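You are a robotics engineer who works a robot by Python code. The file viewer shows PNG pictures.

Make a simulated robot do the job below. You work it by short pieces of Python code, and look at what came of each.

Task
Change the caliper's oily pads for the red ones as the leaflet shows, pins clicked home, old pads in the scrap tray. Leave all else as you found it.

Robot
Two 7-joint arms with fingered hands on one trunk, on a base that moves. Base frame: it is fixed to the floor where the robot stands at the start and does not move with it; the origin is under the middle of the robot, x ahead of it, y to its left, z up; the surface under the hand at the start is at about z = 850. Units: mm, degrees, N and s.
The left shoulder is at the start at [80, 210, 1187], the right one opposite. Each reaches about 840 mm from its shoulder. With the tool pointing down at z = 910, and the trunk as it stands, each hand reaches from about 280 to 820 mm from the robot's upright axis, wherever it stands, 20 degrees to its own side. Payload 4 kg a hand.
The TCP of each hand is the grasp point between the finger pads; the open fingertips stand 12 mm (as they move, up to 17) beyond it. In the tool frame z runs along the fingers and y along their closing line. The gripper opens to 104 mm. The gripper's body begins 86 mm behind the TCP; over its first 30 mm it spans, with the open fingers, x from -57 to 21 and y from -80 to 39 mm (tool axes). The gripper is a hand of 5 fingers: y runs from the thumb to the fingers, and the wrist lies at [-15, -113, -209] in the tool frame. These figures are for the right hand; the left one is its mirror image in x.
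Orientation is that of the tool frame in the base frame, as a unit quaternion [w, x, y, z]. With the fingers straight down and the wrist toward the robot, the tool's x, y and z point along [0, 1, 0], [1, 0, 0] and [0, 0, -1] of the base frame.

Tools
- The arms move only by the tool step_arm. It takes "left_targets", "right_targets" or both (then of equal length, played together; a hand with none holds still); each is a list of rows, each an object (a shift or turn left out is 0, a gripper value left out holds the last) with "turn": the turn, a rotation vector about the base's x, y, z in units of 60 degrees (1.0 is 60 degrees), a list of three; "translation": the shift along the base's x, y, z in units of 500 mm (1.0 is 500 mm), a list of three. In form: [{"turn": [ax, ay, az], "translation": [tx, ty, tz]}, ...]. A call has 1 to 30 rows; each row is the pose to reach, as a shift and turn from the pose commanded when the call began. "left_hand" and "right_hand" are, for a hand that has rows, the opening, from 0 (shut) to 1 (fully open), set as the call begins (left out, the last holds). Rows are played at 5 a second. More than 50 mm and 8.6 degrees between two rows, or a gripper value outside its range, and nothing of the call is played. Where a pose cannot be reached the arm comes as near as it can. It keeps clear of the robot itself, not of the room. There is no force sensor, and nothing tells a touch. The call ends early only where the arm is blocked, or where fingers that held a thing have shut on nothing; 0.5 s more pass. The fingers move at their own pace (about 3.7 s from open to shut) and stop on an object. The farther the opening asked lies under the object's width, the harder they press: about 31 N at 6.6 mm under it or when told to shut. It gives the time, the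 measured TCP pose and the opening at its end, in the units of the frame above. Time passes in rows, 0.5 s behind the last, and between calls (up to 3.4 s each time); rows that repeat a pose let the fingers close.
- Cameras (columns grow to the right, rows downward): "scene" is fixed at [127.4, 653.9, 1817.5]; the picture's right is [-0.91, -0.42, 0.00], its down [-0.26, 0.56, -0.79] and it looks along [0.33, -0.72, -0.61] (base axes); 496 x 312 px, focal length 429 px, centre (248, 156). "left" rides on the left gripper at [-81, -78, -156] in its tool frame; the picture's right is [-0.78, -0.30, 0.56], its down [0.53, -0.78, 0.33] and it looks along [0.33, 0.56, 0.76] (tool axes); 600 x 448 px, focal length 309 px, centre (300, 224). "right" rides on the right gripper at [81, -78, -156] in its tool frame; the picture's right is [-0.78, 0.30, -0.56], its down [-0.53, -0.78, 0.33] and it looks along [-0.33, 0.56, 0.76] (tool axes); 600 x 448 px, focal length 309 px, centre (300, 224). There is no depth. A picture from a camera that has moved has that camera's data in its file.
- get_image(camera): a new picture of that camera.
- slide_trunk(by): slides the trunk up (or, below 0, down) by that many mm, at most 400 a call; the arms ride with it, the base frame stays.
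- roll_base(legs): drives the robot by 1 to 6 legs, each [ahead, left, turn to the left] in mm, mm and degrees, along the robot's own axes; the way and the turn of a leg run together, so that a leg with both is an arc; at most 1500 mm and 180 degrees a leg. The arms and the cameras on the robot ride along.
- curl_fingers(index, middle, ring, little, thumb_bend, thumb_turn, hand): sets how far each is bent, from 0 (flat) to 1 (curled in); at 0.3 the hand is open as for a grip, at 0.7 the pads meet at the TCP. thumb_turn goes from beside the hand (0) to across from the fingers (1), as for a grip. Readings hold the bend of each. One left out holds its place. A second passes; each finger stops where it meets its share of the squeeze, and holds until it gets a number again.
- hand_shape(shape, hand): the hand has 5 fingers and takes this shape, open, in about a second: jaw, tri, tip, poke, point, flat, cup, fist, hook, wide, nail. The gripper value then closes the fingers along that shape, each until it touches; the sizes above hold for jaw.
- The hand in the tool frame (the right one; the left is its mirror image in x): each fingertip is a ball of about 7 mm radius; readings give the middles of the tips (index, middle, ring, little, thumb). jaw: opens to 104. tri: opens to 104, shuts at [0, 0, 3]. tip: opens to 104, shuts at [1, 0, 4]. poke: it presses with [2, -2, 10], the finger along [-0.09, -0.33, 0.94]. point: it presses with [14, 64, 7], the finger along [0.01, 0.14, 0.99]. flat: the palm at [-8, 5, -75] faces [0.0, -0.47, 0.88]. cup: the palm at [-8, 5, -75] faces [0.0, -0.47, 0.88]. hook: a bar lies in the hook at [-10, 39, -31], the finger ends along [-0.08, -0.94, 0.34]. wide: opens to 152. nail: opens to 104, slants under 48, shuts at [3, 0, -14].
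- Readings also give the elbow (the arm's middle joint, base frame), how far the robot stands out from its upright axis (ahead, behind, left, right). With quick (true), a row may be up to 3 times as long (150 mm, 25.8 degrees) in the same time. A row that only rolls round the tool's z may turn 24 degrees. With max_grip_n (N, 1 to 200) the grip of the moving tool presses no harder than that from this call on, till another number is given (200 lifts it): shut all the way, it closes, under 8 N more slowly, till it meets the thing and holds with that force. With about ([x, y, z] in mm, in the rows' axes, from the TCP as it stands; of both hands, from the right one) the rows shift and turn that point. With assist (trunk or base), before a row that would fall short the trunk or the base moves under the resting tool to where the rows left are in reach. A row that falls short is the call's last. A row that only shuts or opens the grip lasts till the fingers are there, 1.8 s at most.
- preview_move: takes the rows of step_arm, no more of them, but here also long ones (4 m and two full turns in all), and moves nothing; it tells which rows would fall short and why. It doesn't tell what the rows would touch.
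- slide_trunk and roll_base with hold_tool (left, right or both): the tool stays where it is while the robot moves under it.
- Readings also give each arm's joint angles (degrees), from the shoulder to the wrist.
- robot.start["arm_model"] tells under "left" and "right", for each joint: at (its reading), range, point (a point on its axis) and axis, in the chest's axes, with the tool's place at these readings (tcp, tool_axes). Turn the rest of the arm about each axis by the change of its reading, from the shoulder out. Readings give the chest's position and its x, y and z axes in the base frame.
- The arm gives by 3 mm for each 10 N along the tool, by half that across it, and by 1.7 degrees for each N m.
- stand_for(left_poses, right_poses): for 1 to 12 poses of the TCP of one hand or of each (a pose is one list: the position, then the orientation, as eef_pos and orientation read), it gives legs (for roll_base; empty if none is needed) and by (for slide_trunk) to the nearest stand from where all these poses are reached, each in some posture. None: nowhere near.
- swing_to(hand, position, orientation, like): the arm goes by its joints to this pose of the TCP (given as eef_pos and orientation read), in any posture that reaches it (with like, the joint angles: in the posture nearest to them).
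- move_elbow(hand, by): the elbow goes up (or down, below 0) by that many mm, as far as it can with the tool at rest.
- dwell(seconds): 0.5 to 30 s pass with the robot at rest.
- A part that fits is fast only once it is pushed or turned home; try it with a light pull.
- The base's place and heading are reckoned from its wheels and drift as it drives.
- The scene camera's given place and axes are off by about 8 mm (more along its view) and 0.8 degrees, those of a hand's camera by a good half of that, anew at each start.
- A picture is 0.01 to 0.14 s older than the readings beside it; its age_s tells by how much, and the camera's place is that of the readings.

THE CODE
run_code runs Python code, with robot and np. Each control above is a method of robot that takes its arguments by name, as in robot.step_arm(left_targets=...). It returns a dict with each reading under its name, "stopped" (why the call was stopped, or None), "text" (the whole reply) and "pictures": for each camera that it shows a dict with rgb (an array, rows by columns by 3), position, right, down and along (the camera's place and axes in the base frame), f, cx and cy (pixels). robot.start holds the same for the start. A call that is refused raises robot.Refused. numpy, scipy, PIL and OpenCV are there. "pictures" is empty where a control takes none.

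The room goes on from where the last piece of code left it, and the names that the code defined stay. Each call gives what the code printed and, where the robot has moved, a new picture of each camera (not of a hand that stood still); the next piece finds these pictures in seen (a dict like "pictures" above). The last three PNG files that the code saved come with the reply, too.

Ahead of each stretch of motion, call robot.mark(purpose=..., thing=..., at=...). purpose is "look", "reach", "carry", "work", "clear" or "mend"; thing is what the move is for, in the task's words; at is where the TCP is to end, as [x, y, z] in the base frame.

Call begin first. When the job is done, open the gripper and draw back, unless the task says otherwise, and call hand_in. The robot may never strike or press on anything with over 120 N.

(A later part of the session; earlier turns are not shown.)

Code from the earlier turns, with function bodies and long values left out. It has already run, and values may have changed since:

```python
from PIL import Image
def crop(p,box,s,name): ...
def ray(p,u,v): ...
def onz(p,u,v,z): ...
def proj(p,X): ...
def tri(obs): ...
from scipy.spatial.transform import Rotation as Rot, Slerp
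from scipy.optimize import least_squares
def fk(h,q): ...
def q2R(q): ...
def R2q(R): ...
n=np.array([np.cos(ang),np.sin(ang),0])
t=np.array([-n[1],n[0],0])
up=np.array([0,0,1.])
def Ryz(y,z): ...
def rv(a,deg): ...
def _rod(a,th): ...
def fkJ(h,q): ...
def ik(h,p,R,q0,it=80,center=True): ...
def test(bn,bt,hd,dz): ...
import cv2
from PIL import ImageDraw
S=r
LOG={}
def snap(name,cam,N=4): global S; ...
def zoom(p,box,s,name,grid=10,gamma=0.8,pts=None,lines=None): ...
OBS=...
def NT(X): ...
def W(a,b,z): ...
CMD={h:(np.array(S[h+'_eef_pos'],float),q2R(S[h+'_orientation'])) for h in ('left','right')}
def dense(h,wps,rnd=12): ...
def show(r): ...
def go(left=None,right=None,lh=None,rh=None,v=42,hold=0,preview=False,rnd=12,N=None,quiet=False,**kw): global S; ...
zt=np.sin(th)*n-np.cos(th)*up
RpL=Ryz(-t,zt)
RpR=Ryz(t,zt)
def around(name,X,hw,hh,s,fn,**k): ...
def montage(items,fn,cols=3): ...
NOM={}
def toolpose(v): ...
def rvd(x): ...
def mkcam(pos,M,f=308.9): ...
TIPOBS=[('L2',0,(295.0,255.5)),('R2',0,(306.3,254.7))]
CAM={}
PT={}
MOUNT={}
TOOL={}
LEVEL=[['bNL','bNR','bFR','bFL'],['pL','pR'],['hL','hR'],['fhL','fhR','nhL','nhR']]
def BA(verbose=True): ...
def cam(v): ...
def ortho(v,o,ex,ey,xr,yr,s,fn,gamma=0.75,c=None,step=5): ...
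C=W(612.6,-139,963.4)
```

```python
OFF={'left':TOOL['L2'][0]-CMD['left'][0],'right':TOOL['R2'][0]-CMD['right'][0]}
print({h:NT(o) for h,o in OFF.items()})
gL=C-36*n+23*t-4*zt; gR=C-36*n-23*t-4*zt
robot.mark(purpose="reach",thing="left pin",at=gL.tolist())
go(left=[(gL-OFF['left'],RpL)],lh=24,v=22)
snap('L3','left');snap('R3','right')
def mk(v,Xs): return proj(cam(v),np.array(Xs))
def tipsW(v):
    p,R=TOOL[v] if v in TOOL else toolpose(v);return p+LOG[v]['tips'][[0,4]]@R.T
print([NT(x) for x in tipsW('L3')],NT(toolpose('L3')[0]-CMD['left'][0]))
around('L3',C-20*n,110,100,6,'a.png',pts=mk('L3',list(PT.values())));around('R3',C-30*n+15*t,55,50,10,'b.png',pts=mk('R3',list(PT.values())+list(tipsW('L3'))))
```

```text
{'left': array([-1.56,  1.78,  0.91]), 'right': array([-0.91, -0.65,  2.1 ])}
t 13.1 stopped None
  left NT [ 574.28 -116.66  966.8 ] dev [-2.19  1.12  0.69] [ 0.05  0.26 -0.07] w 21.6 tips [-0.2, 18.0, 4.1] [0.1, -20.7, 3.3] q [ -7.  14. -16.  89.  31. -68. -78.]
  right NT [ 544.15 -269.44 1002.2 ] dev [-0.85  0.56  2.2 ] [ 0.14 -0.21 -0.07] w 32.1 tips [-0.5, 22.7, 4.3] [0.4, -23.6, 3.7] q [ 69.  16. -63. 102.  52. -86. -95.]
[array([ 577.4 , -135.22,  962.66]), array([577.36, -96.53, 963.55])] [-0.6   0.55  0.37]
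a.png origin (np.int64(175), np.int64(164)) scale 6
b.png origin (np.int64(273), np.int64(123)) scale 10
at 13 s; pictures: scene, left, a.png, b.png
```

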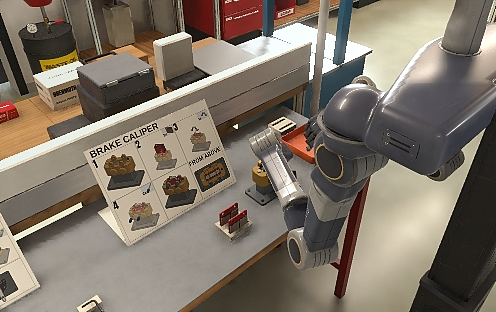

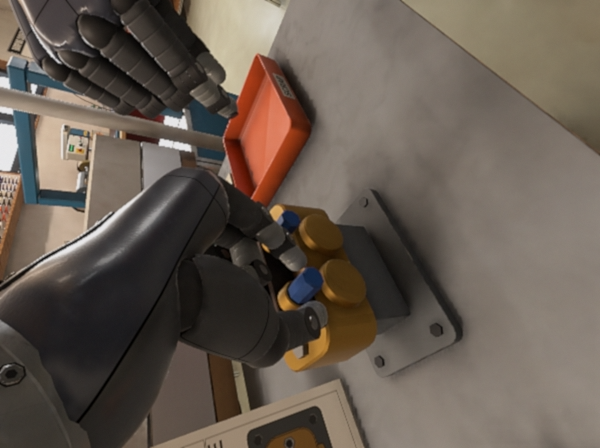

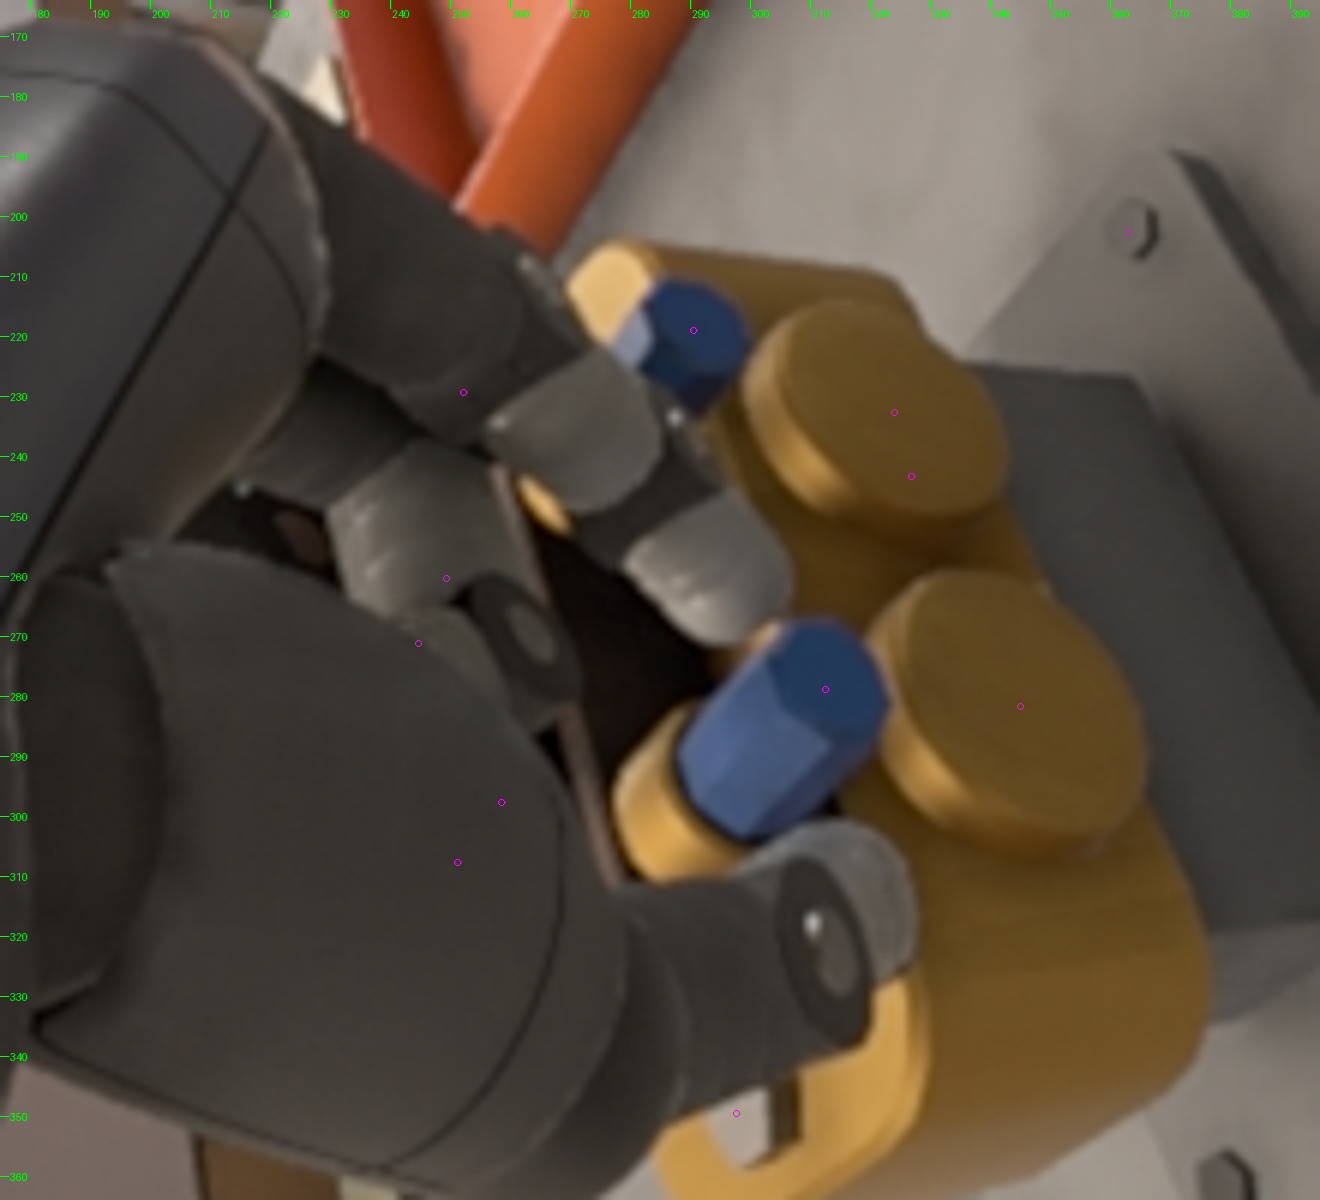

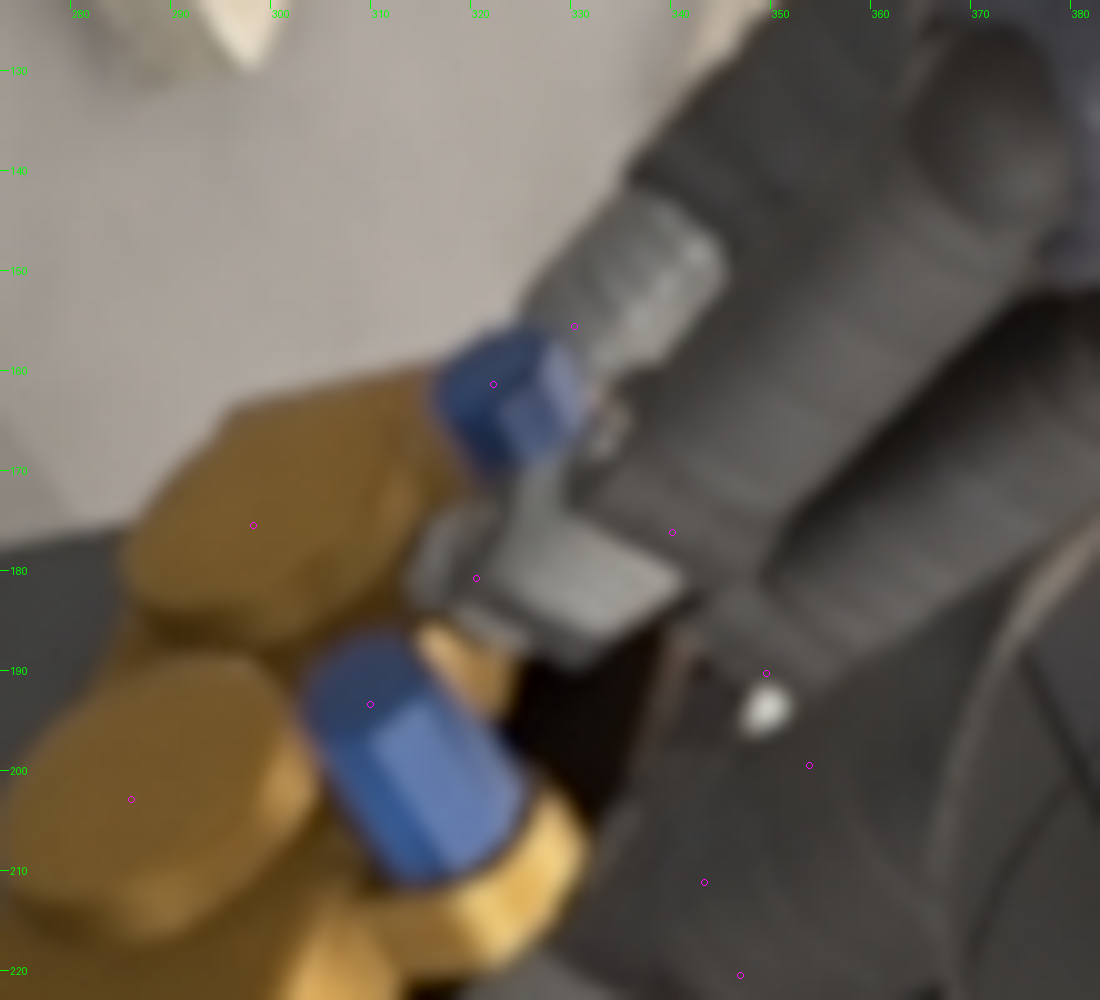

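```python
def grip(h,w,**kw):
    global S
    S=robot.step_arm(**{h+'_targets':[dict(translation=[0,0,0])],h+'_hand':w/104},**kw);show(S);return S
OBS['L3']=dict(hL=(175+827/6,164+686/6),hR=(175+697/6,164+332/6),pL=(175+1024/6,164+703/6),pR=(175+895/6,164+412/6),bNR=(175+1128/6,164+229/6))
grip('left',0)
snap('L4','left');snap('R4','right')
around('L4',C-20*n,70,70,7,'a.png',pts=mk('L4',list(tipsW('L4'))));around('R4',C-30*n+15*t,45,40,10,'b.png',pts=mk('R4',list(tipsW('L4'))))
```

```text
t 14.4 stopped None
  left NT [ 574.3  -116.21  966.8 ] dev [-2.17  1.56  0.69] [ 0.05  0.26 -0.07] w 5.7 tips [-0.5, 10.0, 4.5] [0.2, -11.9, 2.8] q [ -7.  14. -16.  89.  31. -68. -78.]
  right NT [ 544.19 -269.53 1002.2 ] dev [-0.81  0.47  2.2 ] [ 0.14 -0.21 -0.07] w 32.1 tips [-0.5, 22.7, 4.3] [0.4, -23.6, 3.7] q [ 69.  16. -63. 102.  52. -86. -95.]
a.png origin (np.int64(215), np.int64(194)) scale 7
b.png origin (np.int64(283), np.int64(132)) scale 10
at 14 s; pictures: scene, left, a.png, b.png
```

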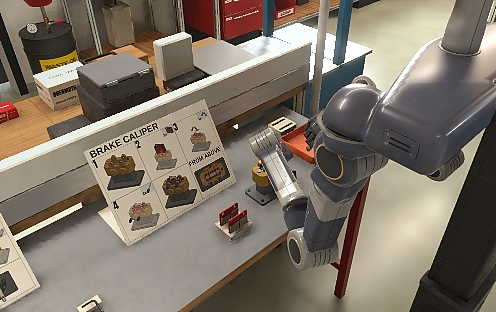

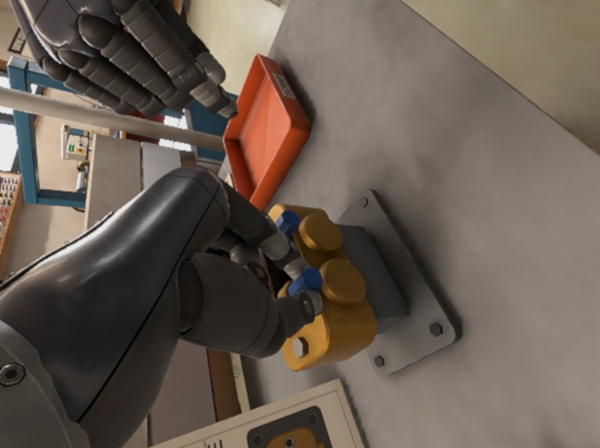

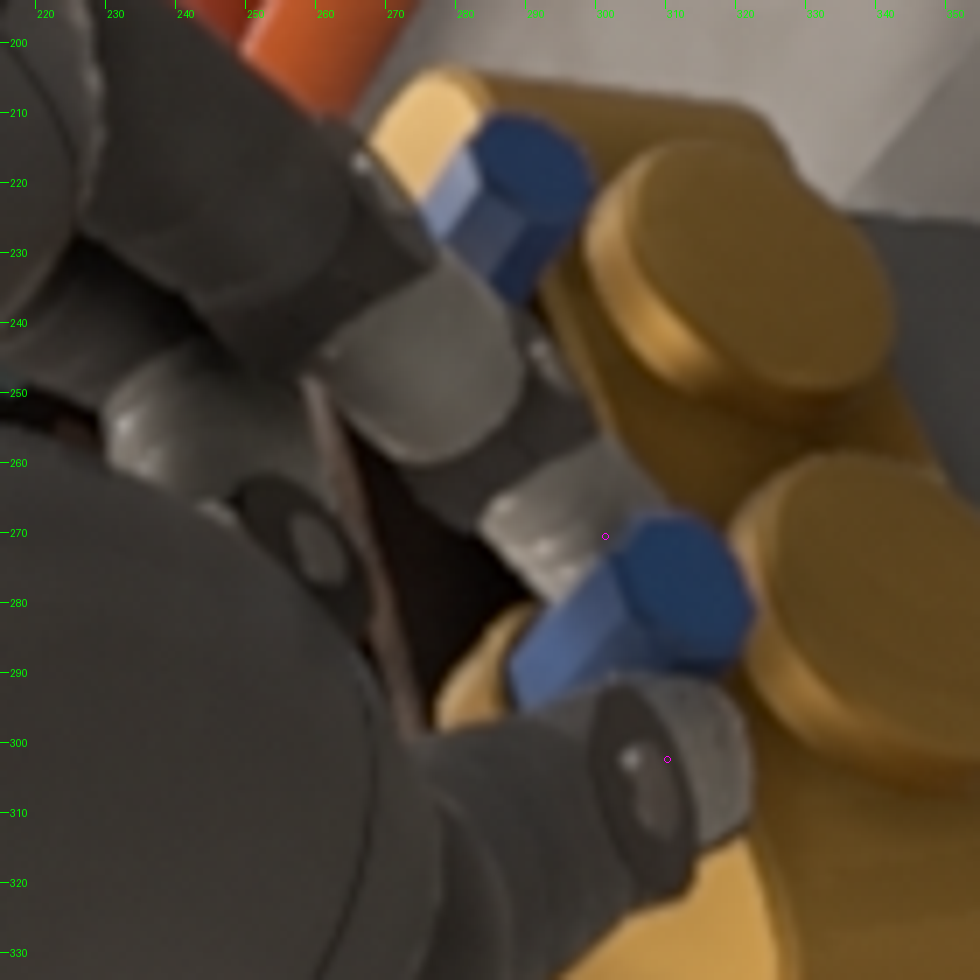

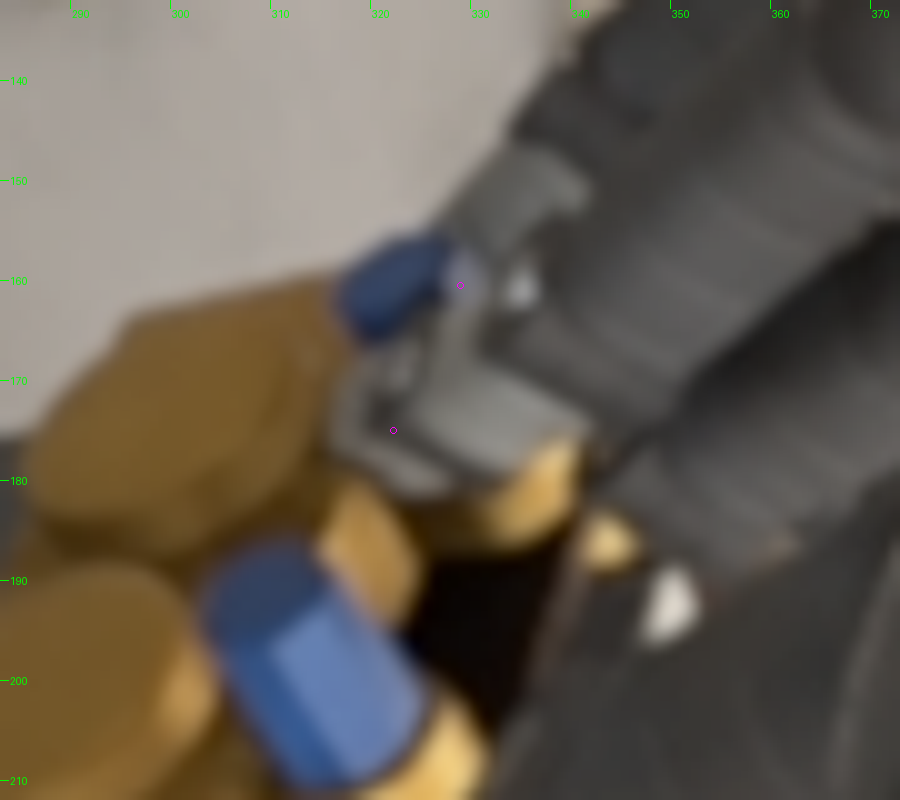

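```python
homeL=CMD['left'][0].copy()
robot.mark(purpose="work",thing="left pin",at=(homeL-68*n).tolist())
go(left=[(homeL-16*n,None)],v=5)
snap('L5','left');snap('R5','right')
around('L5',C-25*n,70,70,7,'a.png',pts=mk('L5',list(tipsW('L5'))));around('R5',C-30*n+15*t,45,40,10,'b.png',pts=mk('R5',list(tipsW('L5'))))
```

```text
t 15.9 stopped None
  left NT [ 562.97 -115.43  967.2 ] dev [2.5  2.35 1.09] [0.02 0.02 0.27] w 5.4 tips [-1.3, 10.6, 4.4] [2.4, -10.5, 2.1] q [ -7.  11. -16.  92.  30. -68. -77.]
  right NT [ 544.86 -269.57 1001.2 ] dev [-0.14  0.43  1.2 ] [ 0.12 -0.1  -0.08] w 32.1 tips [-0.5, 22.7, 4.3] [0.4, -23.6, 3.7] q [ 69.  15. -63. 103.  52. -86. -95.]
a.png origin (np.int64(211), np.int64(198)) scale 7
b.png origin (np.int64(281), np.int64(133)) scale 10
at 16 s; pictures: scene, left, a.png, b.png
```

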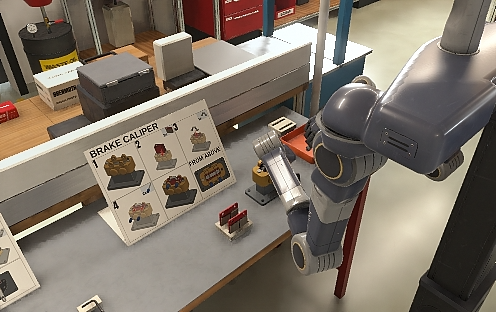

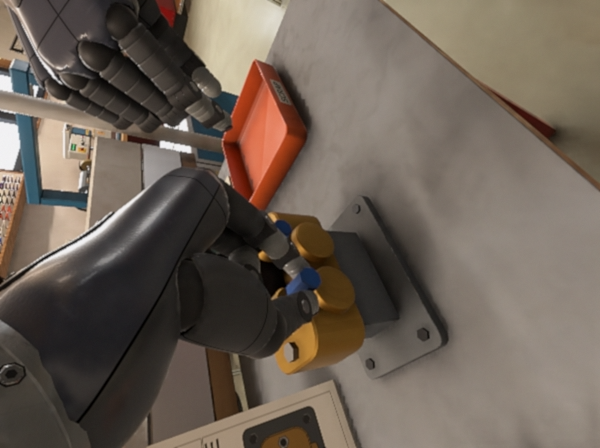

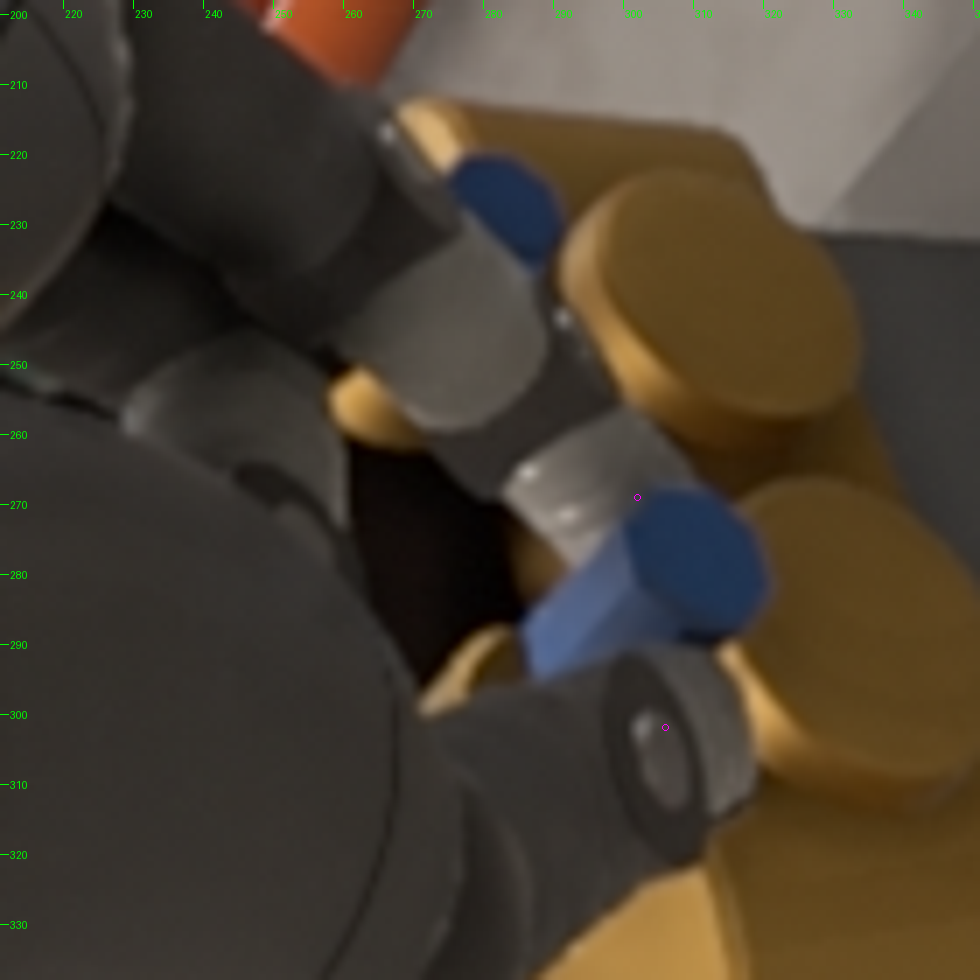

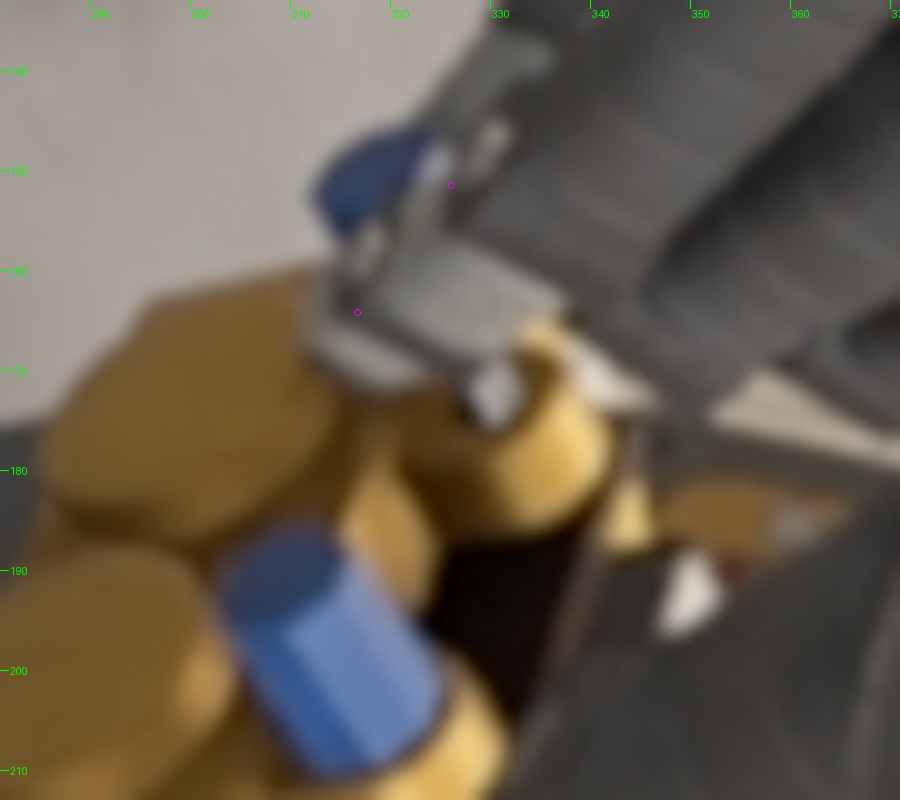

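```python
snap('L5b','left',1);show(S);print(NT(toolpose('L5')[0]-CMD['left'][0]),NT(toolpose('L5b')[0]-CMD['left'][0]))
go(left=[(homeL-72*n,None)],v=12)
snap('L6','left');snap('R6','right');print(NT(toolpose('L6')[0]-CMD['left'][0]))
around('L6',C-25*n-40*up,110,100,6,'a.png',pts=mk('L6',list(PT.values())));around('R6',C-50*n+15*t,60,70,9,'b.png',pts=mk('R6',list(tipsW('R6'))+[C+23*t+a*n for a in (-25,31-72,-25-72,-44.3-72)]))
ortho('L2',W(570,-139,850),-t,up,(-80,80),(-15,30),8,'c.png')
```

```text
t 15.9 stopped None
  left NT [ 562.97 -115.43  967.2 ] dev [2.5  2.35 1.09] [0.02 0.02 0.27] w 5.4 tips [-1.3, 10.6, 4.4] [2.4, -10.5, 2.1] q [ -7.  11. -16.  92.  30. -68. -77.]
  right NT [ 544.86 -269.57 1001.2 ] dev [-0.14  0.43  1.2 ] [ 0.12 -0.1  -0.08] w 32.1 tips [-0.5, 22.7, 4.3] [0.4, -23.6, 3.7] q [ 69.  15. -63. 103.  52. -86. -95.]
[2.67 2.37 1.2 ] [2.67 2.37 1.2 ]
t 17.5 stopped None
  left NT [ 502.61 -115.84  966.6 ] dev [-1.86  1.94  0.49] [ 0.08  0.12 -0.09] w 5.8 tips [-0.9, 10.4, 4.0] [-2.3, -11.4, 2.3] q [ -8.   1. -17. 103.  26. -68. -76.]
  right NT [ 544.44 -270.62 1002.1 ] dev [-0.56 -0.62  2.1 ] [ 0.14 -0.21 -0.07] w 32.1 tips [-0.5, 22.7, 4.3] [0.4, -23.6, 3.7] q [ 68.  16. -63. 102.  52. -86. -95.]
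[-1.99  0.95  0.88]
a.png origin (np.int64(180), np.int64(207)) scale 6
b.png origin (np.int64(258), np.int64(87)) scale 9
at 17 s; pictures: scene, left, a.png, b.png, c.png
```

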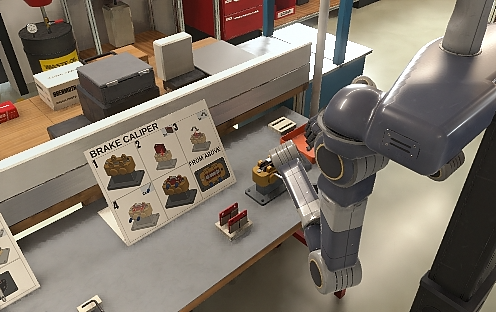

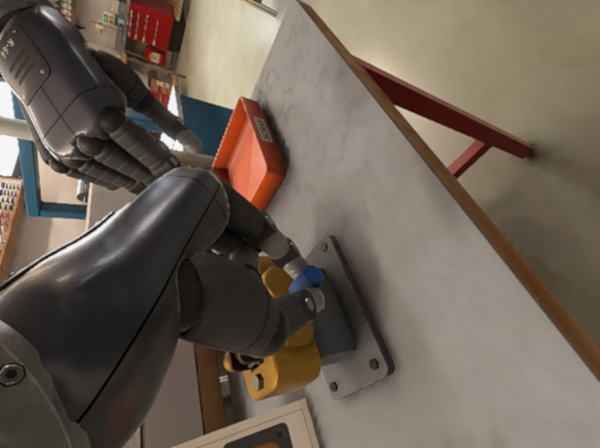

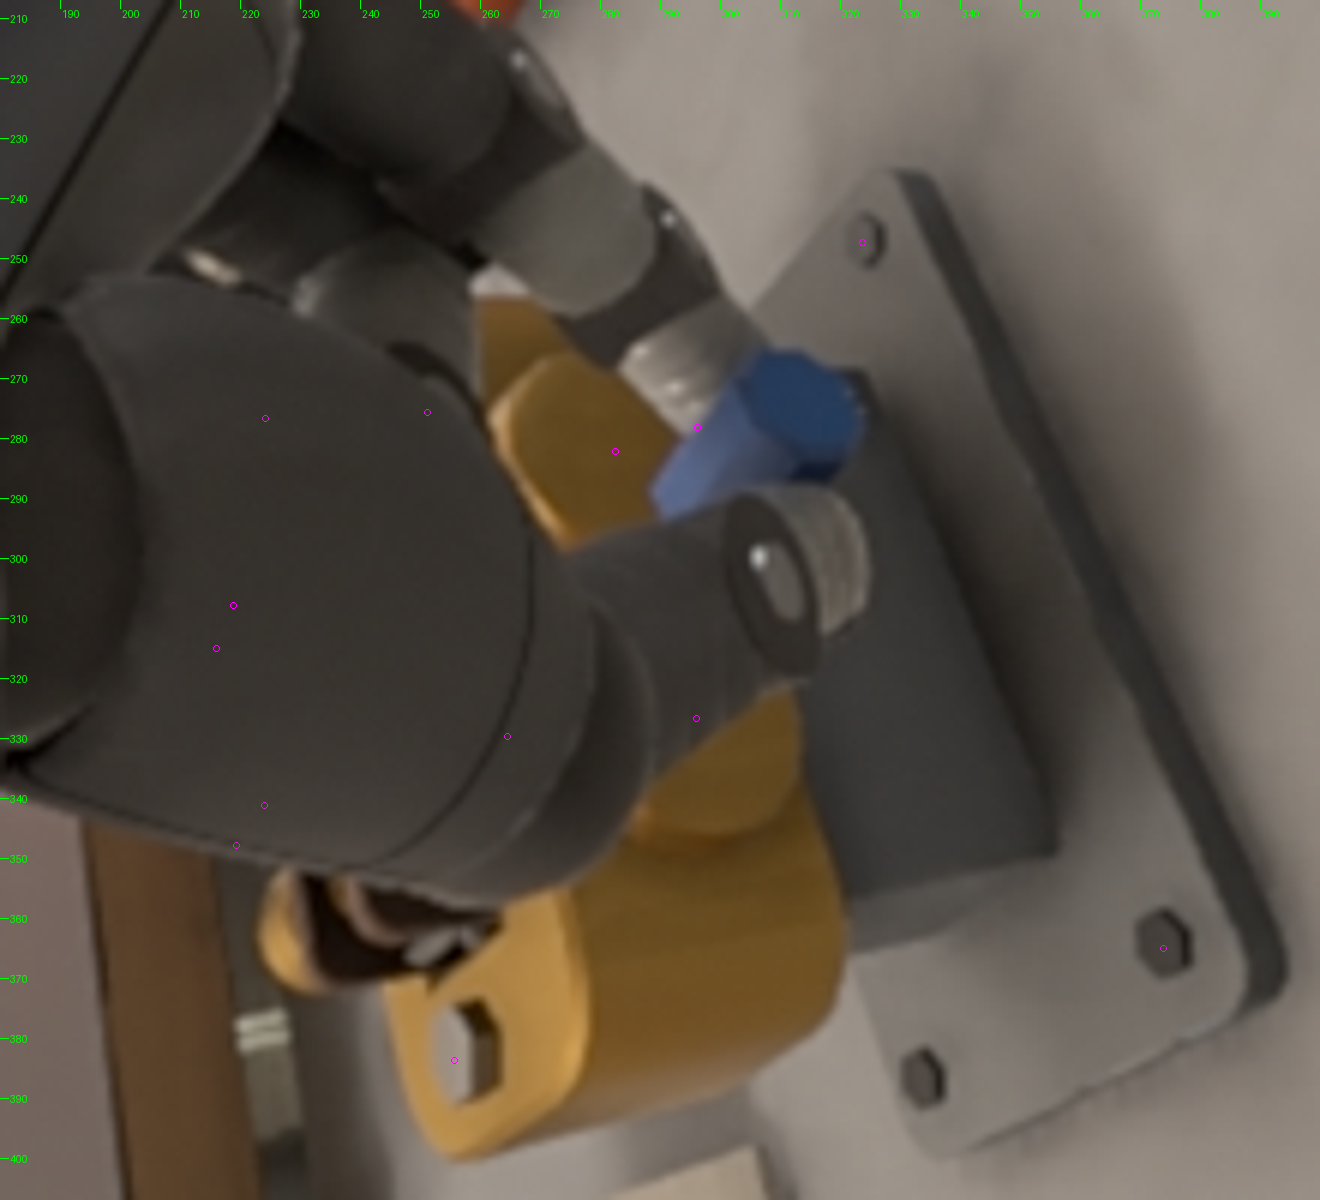

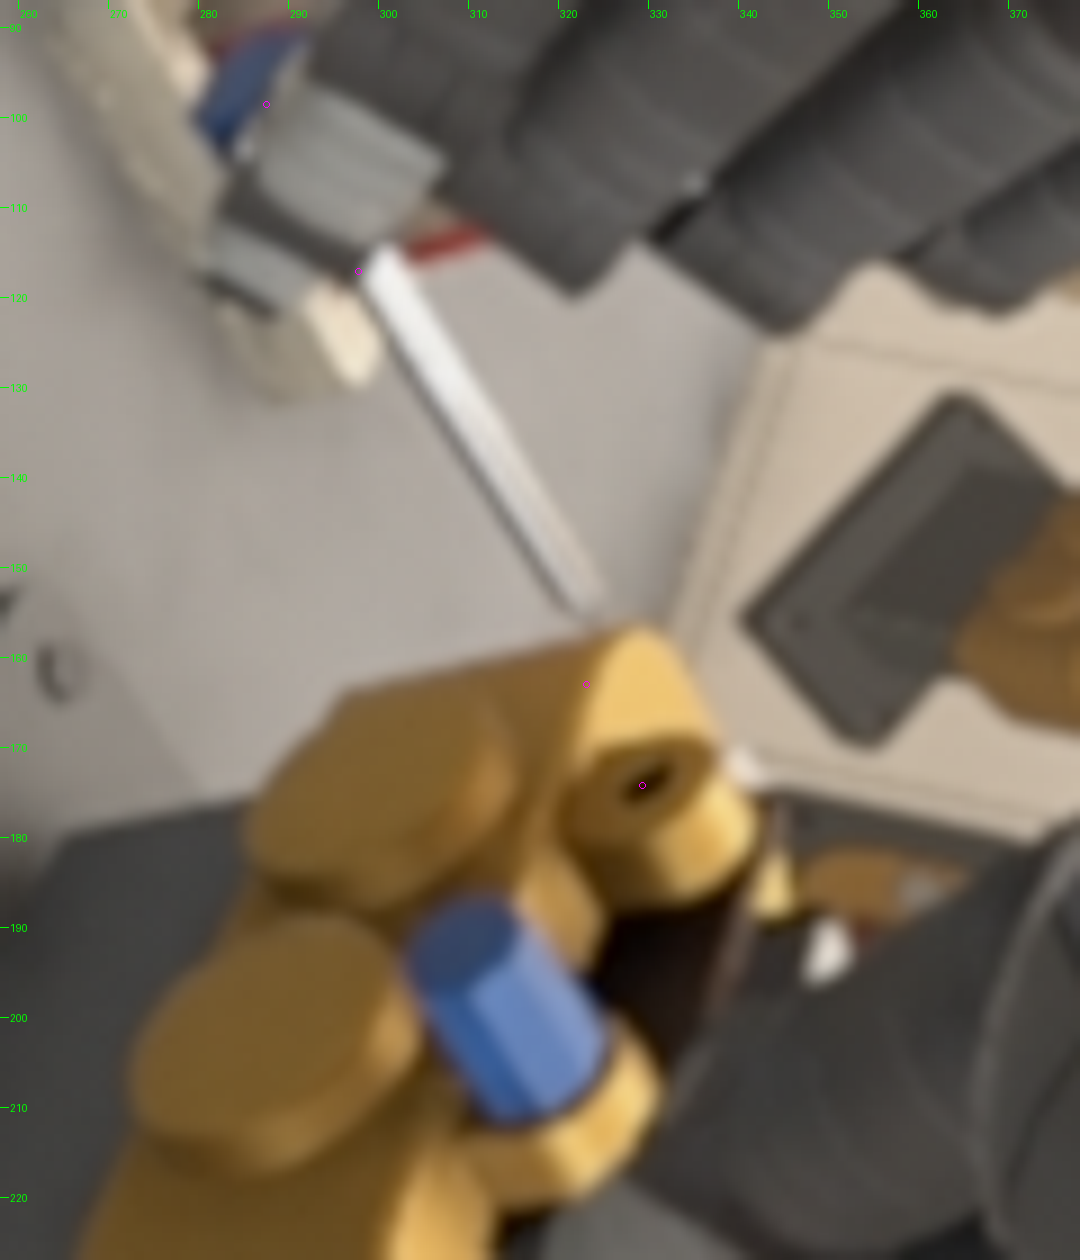

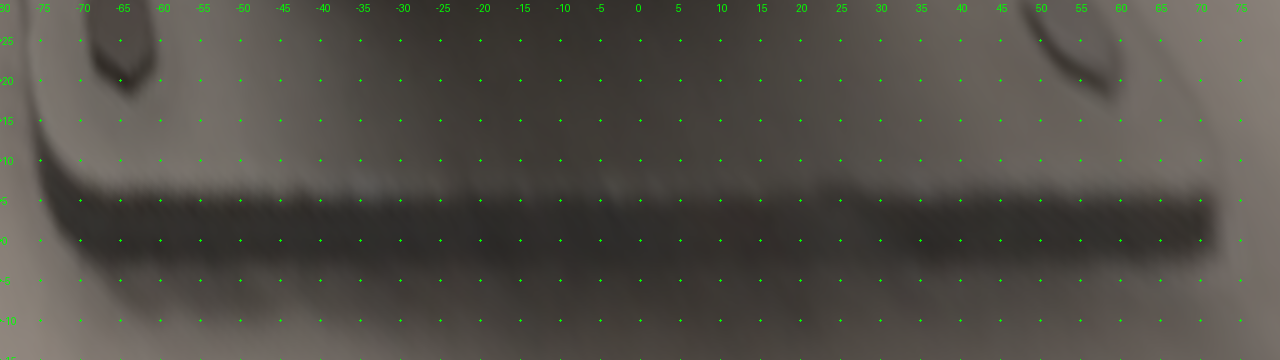

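```python
ZT=850.5
OBS['L6']=dict(hex=(180+452/6,207+1056/6),bNR=(180+860/6,207+241/6),bNL=(180+1158/6,207+944/6),bFL=(180+919/6,207+1079/6))
layL=W(497,-90,ZT+8.3)-4*zt
robot.mark(purpose="carry",thing="left pin",at=layL.tolist())
go(left=[(layL-OFF['left']+25*up,rv(up,-4)@RpL),(layL-OFF['left'],None)],v=20)
snap('L7','left');snap('R7','right');print(NT(toolpose('L7')[0]-CMD['left'][0]))
around('L7',layL,70,70,6,'a.png');around('R7',layL+25*n,50,50,9,'b.png',pts=mk('R7',list(tipsW('L7'))))
```

```text
t 19.4 stopped None
  left NT [493.86 -90.97 862.8 ] dev [-3.01  0.8   1.29] [-0.07  0.28  0.17] w 6.2 tips [-0.9, 10.4, 4.0] [-1.9, -11.8, 1.9] q [ -4.  -4. -13.  86.  37. -56. -99.]
  right NT [ 544.32 -270.34 1001.8 ] dev [-0.68 -0.34  1.8 ] [ 0.04 -0.23 -0.09] w 32.1 tips [-0.5, 22.7, 4.3] [0.4, -23.6, 3.7] q [ 68.  16. -63. 102.  52. -85. -95.]
[-1.97  0.19  0.88]
a.png origin (np.int64(233), np.int64(213)) scale 6
b.png origin (np.int64(183), np.int64(76)) scale 9
at 19 s; pictures: scene, left, a.png, b.png
```

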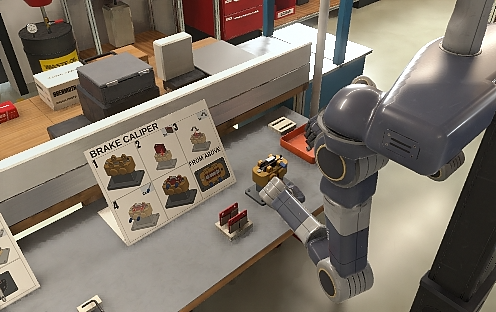

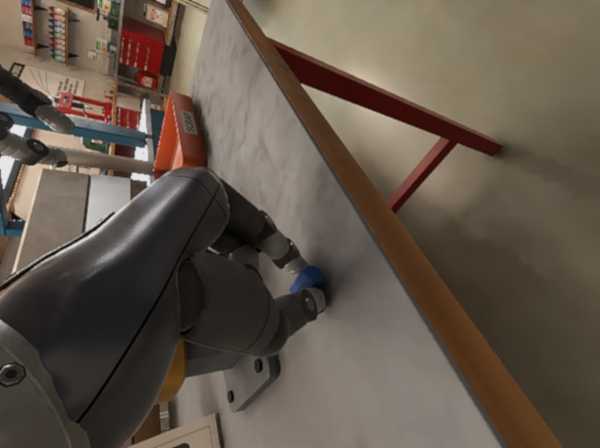

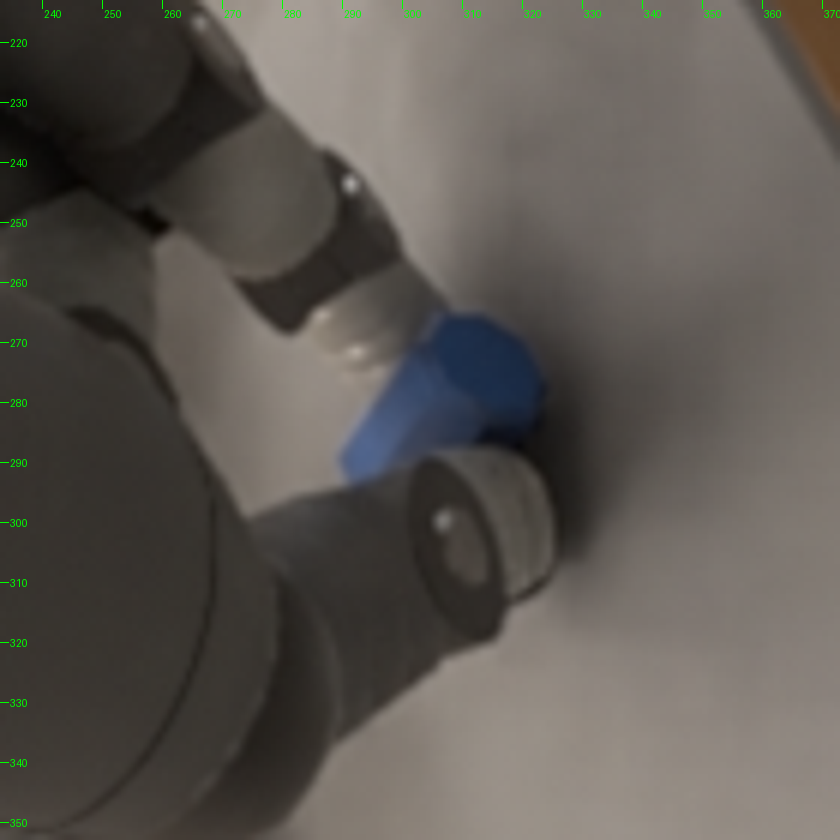

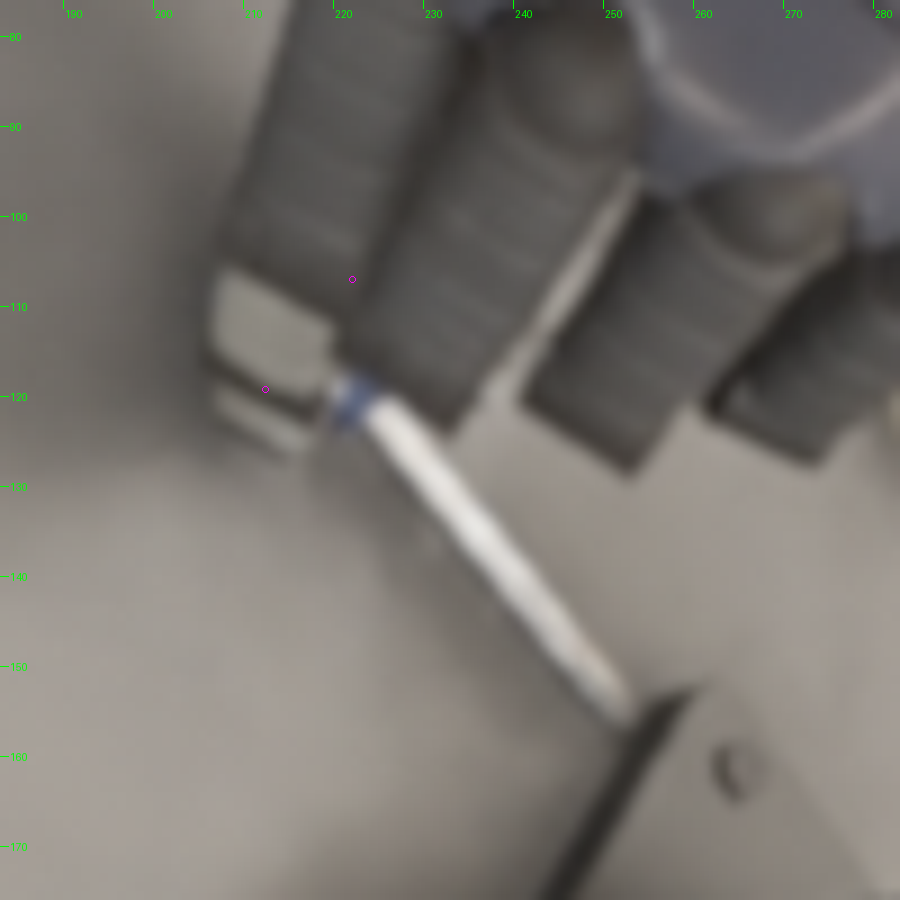

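```python
waitL=W(570,55,1030);RwL=rv(up,20)@Ryz(-t,-up)
robot.mark(purpose="clear",thing="left pin",at=waitL.tolist())
grip('left',24)
OFF['right']=W(-0.8,-0.4,1.8)
robot.mark(purpose="reach",thing="right pin",at=gR.tolist())
go(left=[(CMD['left'][0]+75*up,None),(waitL,RwL)],right=[(gR-OFF['right']-32*zt,None),(gR-OFF['right'],RpR)],rh=24,v=32)
snap('L8','left');snap('R8','right');print(NT(toolpose('R8')[0]-CMD['right'][0]),[NT(x) for x in tipsW('R8')])
around('R8',C-20*n,110,100,6,'a.png',pts=mk('R8',list(PT.values())));around('L8',C-50*n-40*up,110,75,6,'b.png',pts=mk('L8',list(PT.values())+list(tipsW('R8'))))
```

```text
t 20.9 stopped None
  left NT [494.99 -90.82 863.3 ] dev [-1.88  0.96  1.79] [-0.05  0.26  0.04] w 27.8 tips [-0.5, 18.0, 2.9] [-0.4, -20.9, 1.7] q [ -4.  -4. -13.  86.  37. -56. -99.]
  right NT [ 544.63 -270.54 1001.7 ] dev [-0.37 -0.54  1.7 ] [ 0.14 -0.21 -0.07] w 32.1 tips [-0.5, 22.7, 4.3] [0.4, -23.6, 3.7] q [ 68.  16. -63. 102.  52. -85. -95.]
t 24.1 stopped None
  left NT [ 567.96   58.31 1029.8 ] dev [-2.04  3.31 -0.2 ] [-0.11 -0.04 -0.14] w 26.1 tips [0.1, 19.4, 3.5] [-0.7, -20.1, 1.8] q [   9.   24.    0.   92.   38. -104.  -66.]
  right NT [ 574.03 -159.56  967.  ] dev [-1.68  2.04  1.77] [ 0.04 -0.23 -0.09] w 21.1 tips [-0.1, 18.6, 4.8] [-0.2, -19.5, 2.9] q [ 47.  19. -67.  94.  46. -66. -80.]
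[-1.98  1.92  1.91] [array([ 575.9 , -141.09,  962.84]), array([ 575.11, -179.19,  964.6 ])]
a.png origin (np.int64(206), np.int64(168)) scale 6
b.png origin (np.int64(248), np.int64(53)) scale 6
at 24 s; pictures: scene, right, left, a.png, b.png
```

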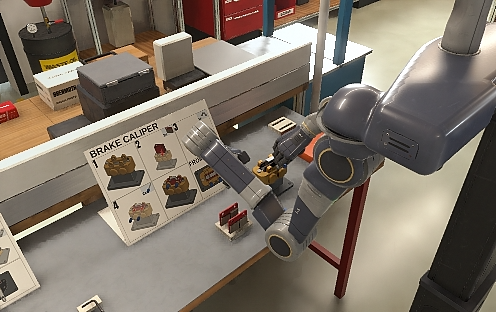

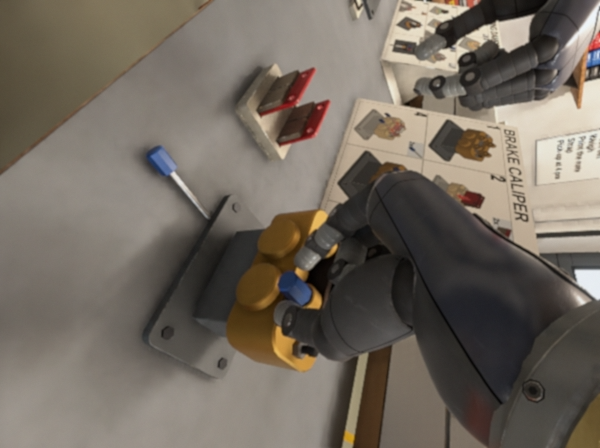

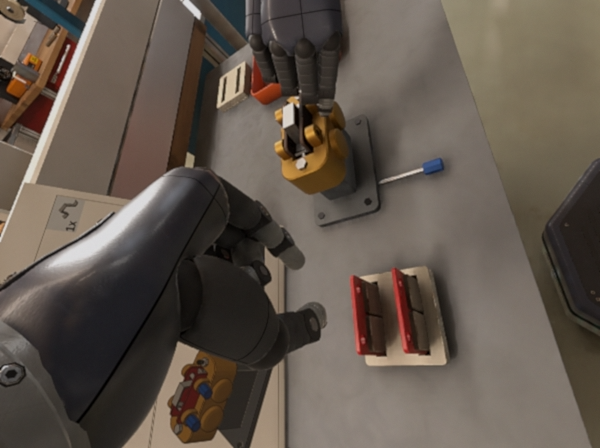

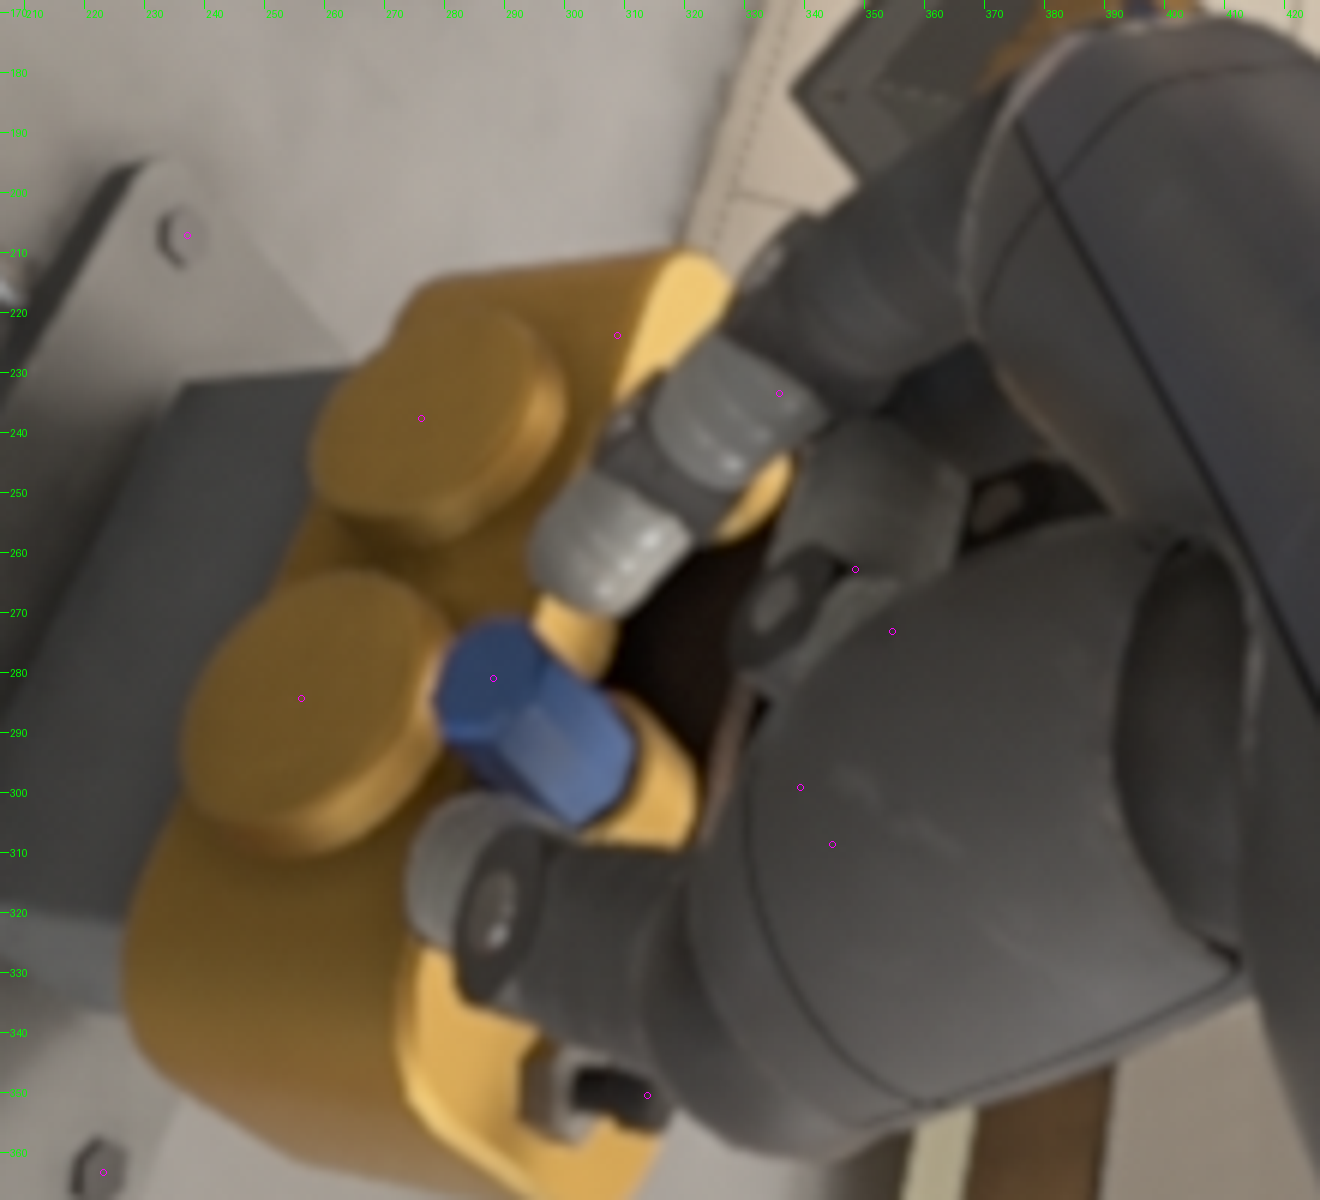

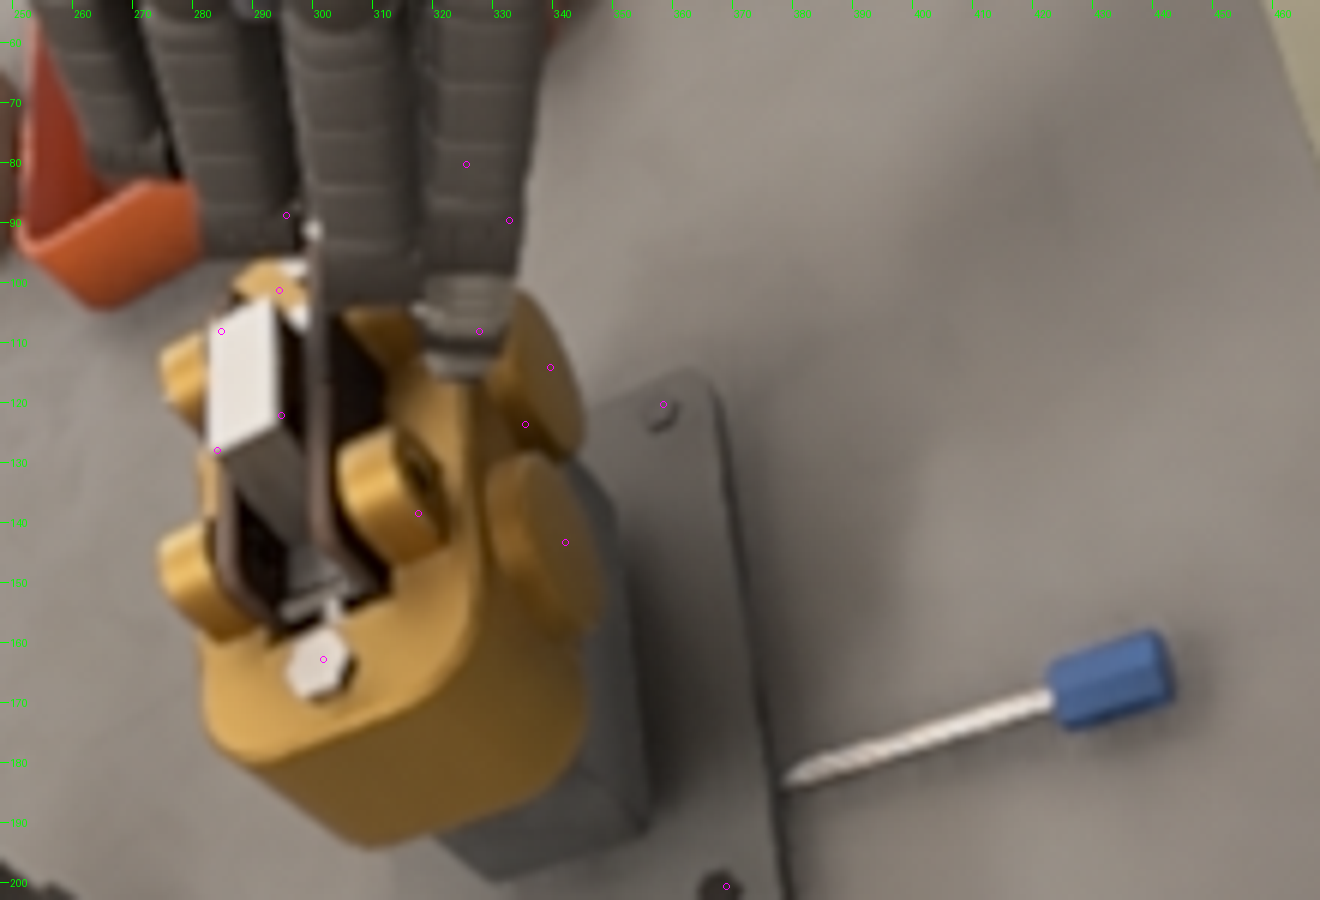

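```python
OBS['R8']=dict(hR=(206+490/6,168+680/6),pL=(206+421/6,168+417/6),pR=(206+302/6,168+696/6),bNL=(206+187/6,168+236/6),bFR=(206+103/6,168+1172/6))
OBS['L8']=dict(hex=(248+318/6,53+664/6),bNR=(248+658/6,53+411/6),sFL=(248+210/6,53+455/6),sNL=(248+277/6,53+422/6),sNR=(248+273/6,53+296/6),sFR=(248+211/6,53+326/6))
homeR=CMD['right'][0]+W(0.8,-1.7,-0.3)
robot.mark(purpose="work",thing="right pin",at=(homeR-70*n).tolist())
go(right=[(homeR,None)],rh=0,hold=3)
snap('R9','right');snap('L9','left')
go(right=[(homeR-16*n,None)],v=5)
snap('R10','right');snap('L10','left');print(NT(toolpose('R9')[0]-homeR),NT(toolpose('R10')[0]-CMD['right'][0]))
montage([('R9',(300,285),35,8),('R10',(300,285),35,8),('L9',(320,105),35,8),('L10',(320,105),35,8)],'a.png',2)
zoom(LOG['L8'],(340,255,465,375),9,'b.png');zoom(LOG['R8'],(228,55,340,165),9,'c.png')
```

```text
t 25.4 stopped None
  left NT [ 568.55   56.93 1030.6 ] dev [-1.45  1.93  0.6 ] [-0.11 -0.04 -0.14] w 26.1 tips [0.1, 19.4, 3.5] [-0.7, -20.1, 1.8] q [   9.   24.    0.   92.   38. -104.  -66.]
  right NT [ 574.54 -162.28  967.5 ] dev [-1.97  1.02  2.57] [ 0.04 -0.25 -0.12] w 5.6 tips [0.6, 10.4, 3.8] [-0.2, -12.3, 2.8] q [ 47.  20. -67.  93.  46. -66. -80.]
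t 26.7 stopped None
  left NT [ 568.6    58.58 1029.9 ] dev [-1.4   3.58 -0.1 ] [-0.11 -0.04 -0.14] w 26.1 tips [0.1, 19.4, 3.5] [-0.7, -20.1, 1.8] q [   9.   24.    0.   92.   38. -104.  -66.]
  right NT [ 562.41 -163.69  966.9 ] dev [ 1.9  -0.39  1.97] [ 0.08 -0.61 -0.48] w 4.9 tips [0.6, 10.4, 3.8] [-1.3, -11.1, 3.3] q [ 51.  15. -68.  96.  43. -68. -82.]
[-1.41  1.46  2.1 ] [1.55 0.2  0.76]
at 27 s; pictures: scene, right, a.png, b.png, c.png
```

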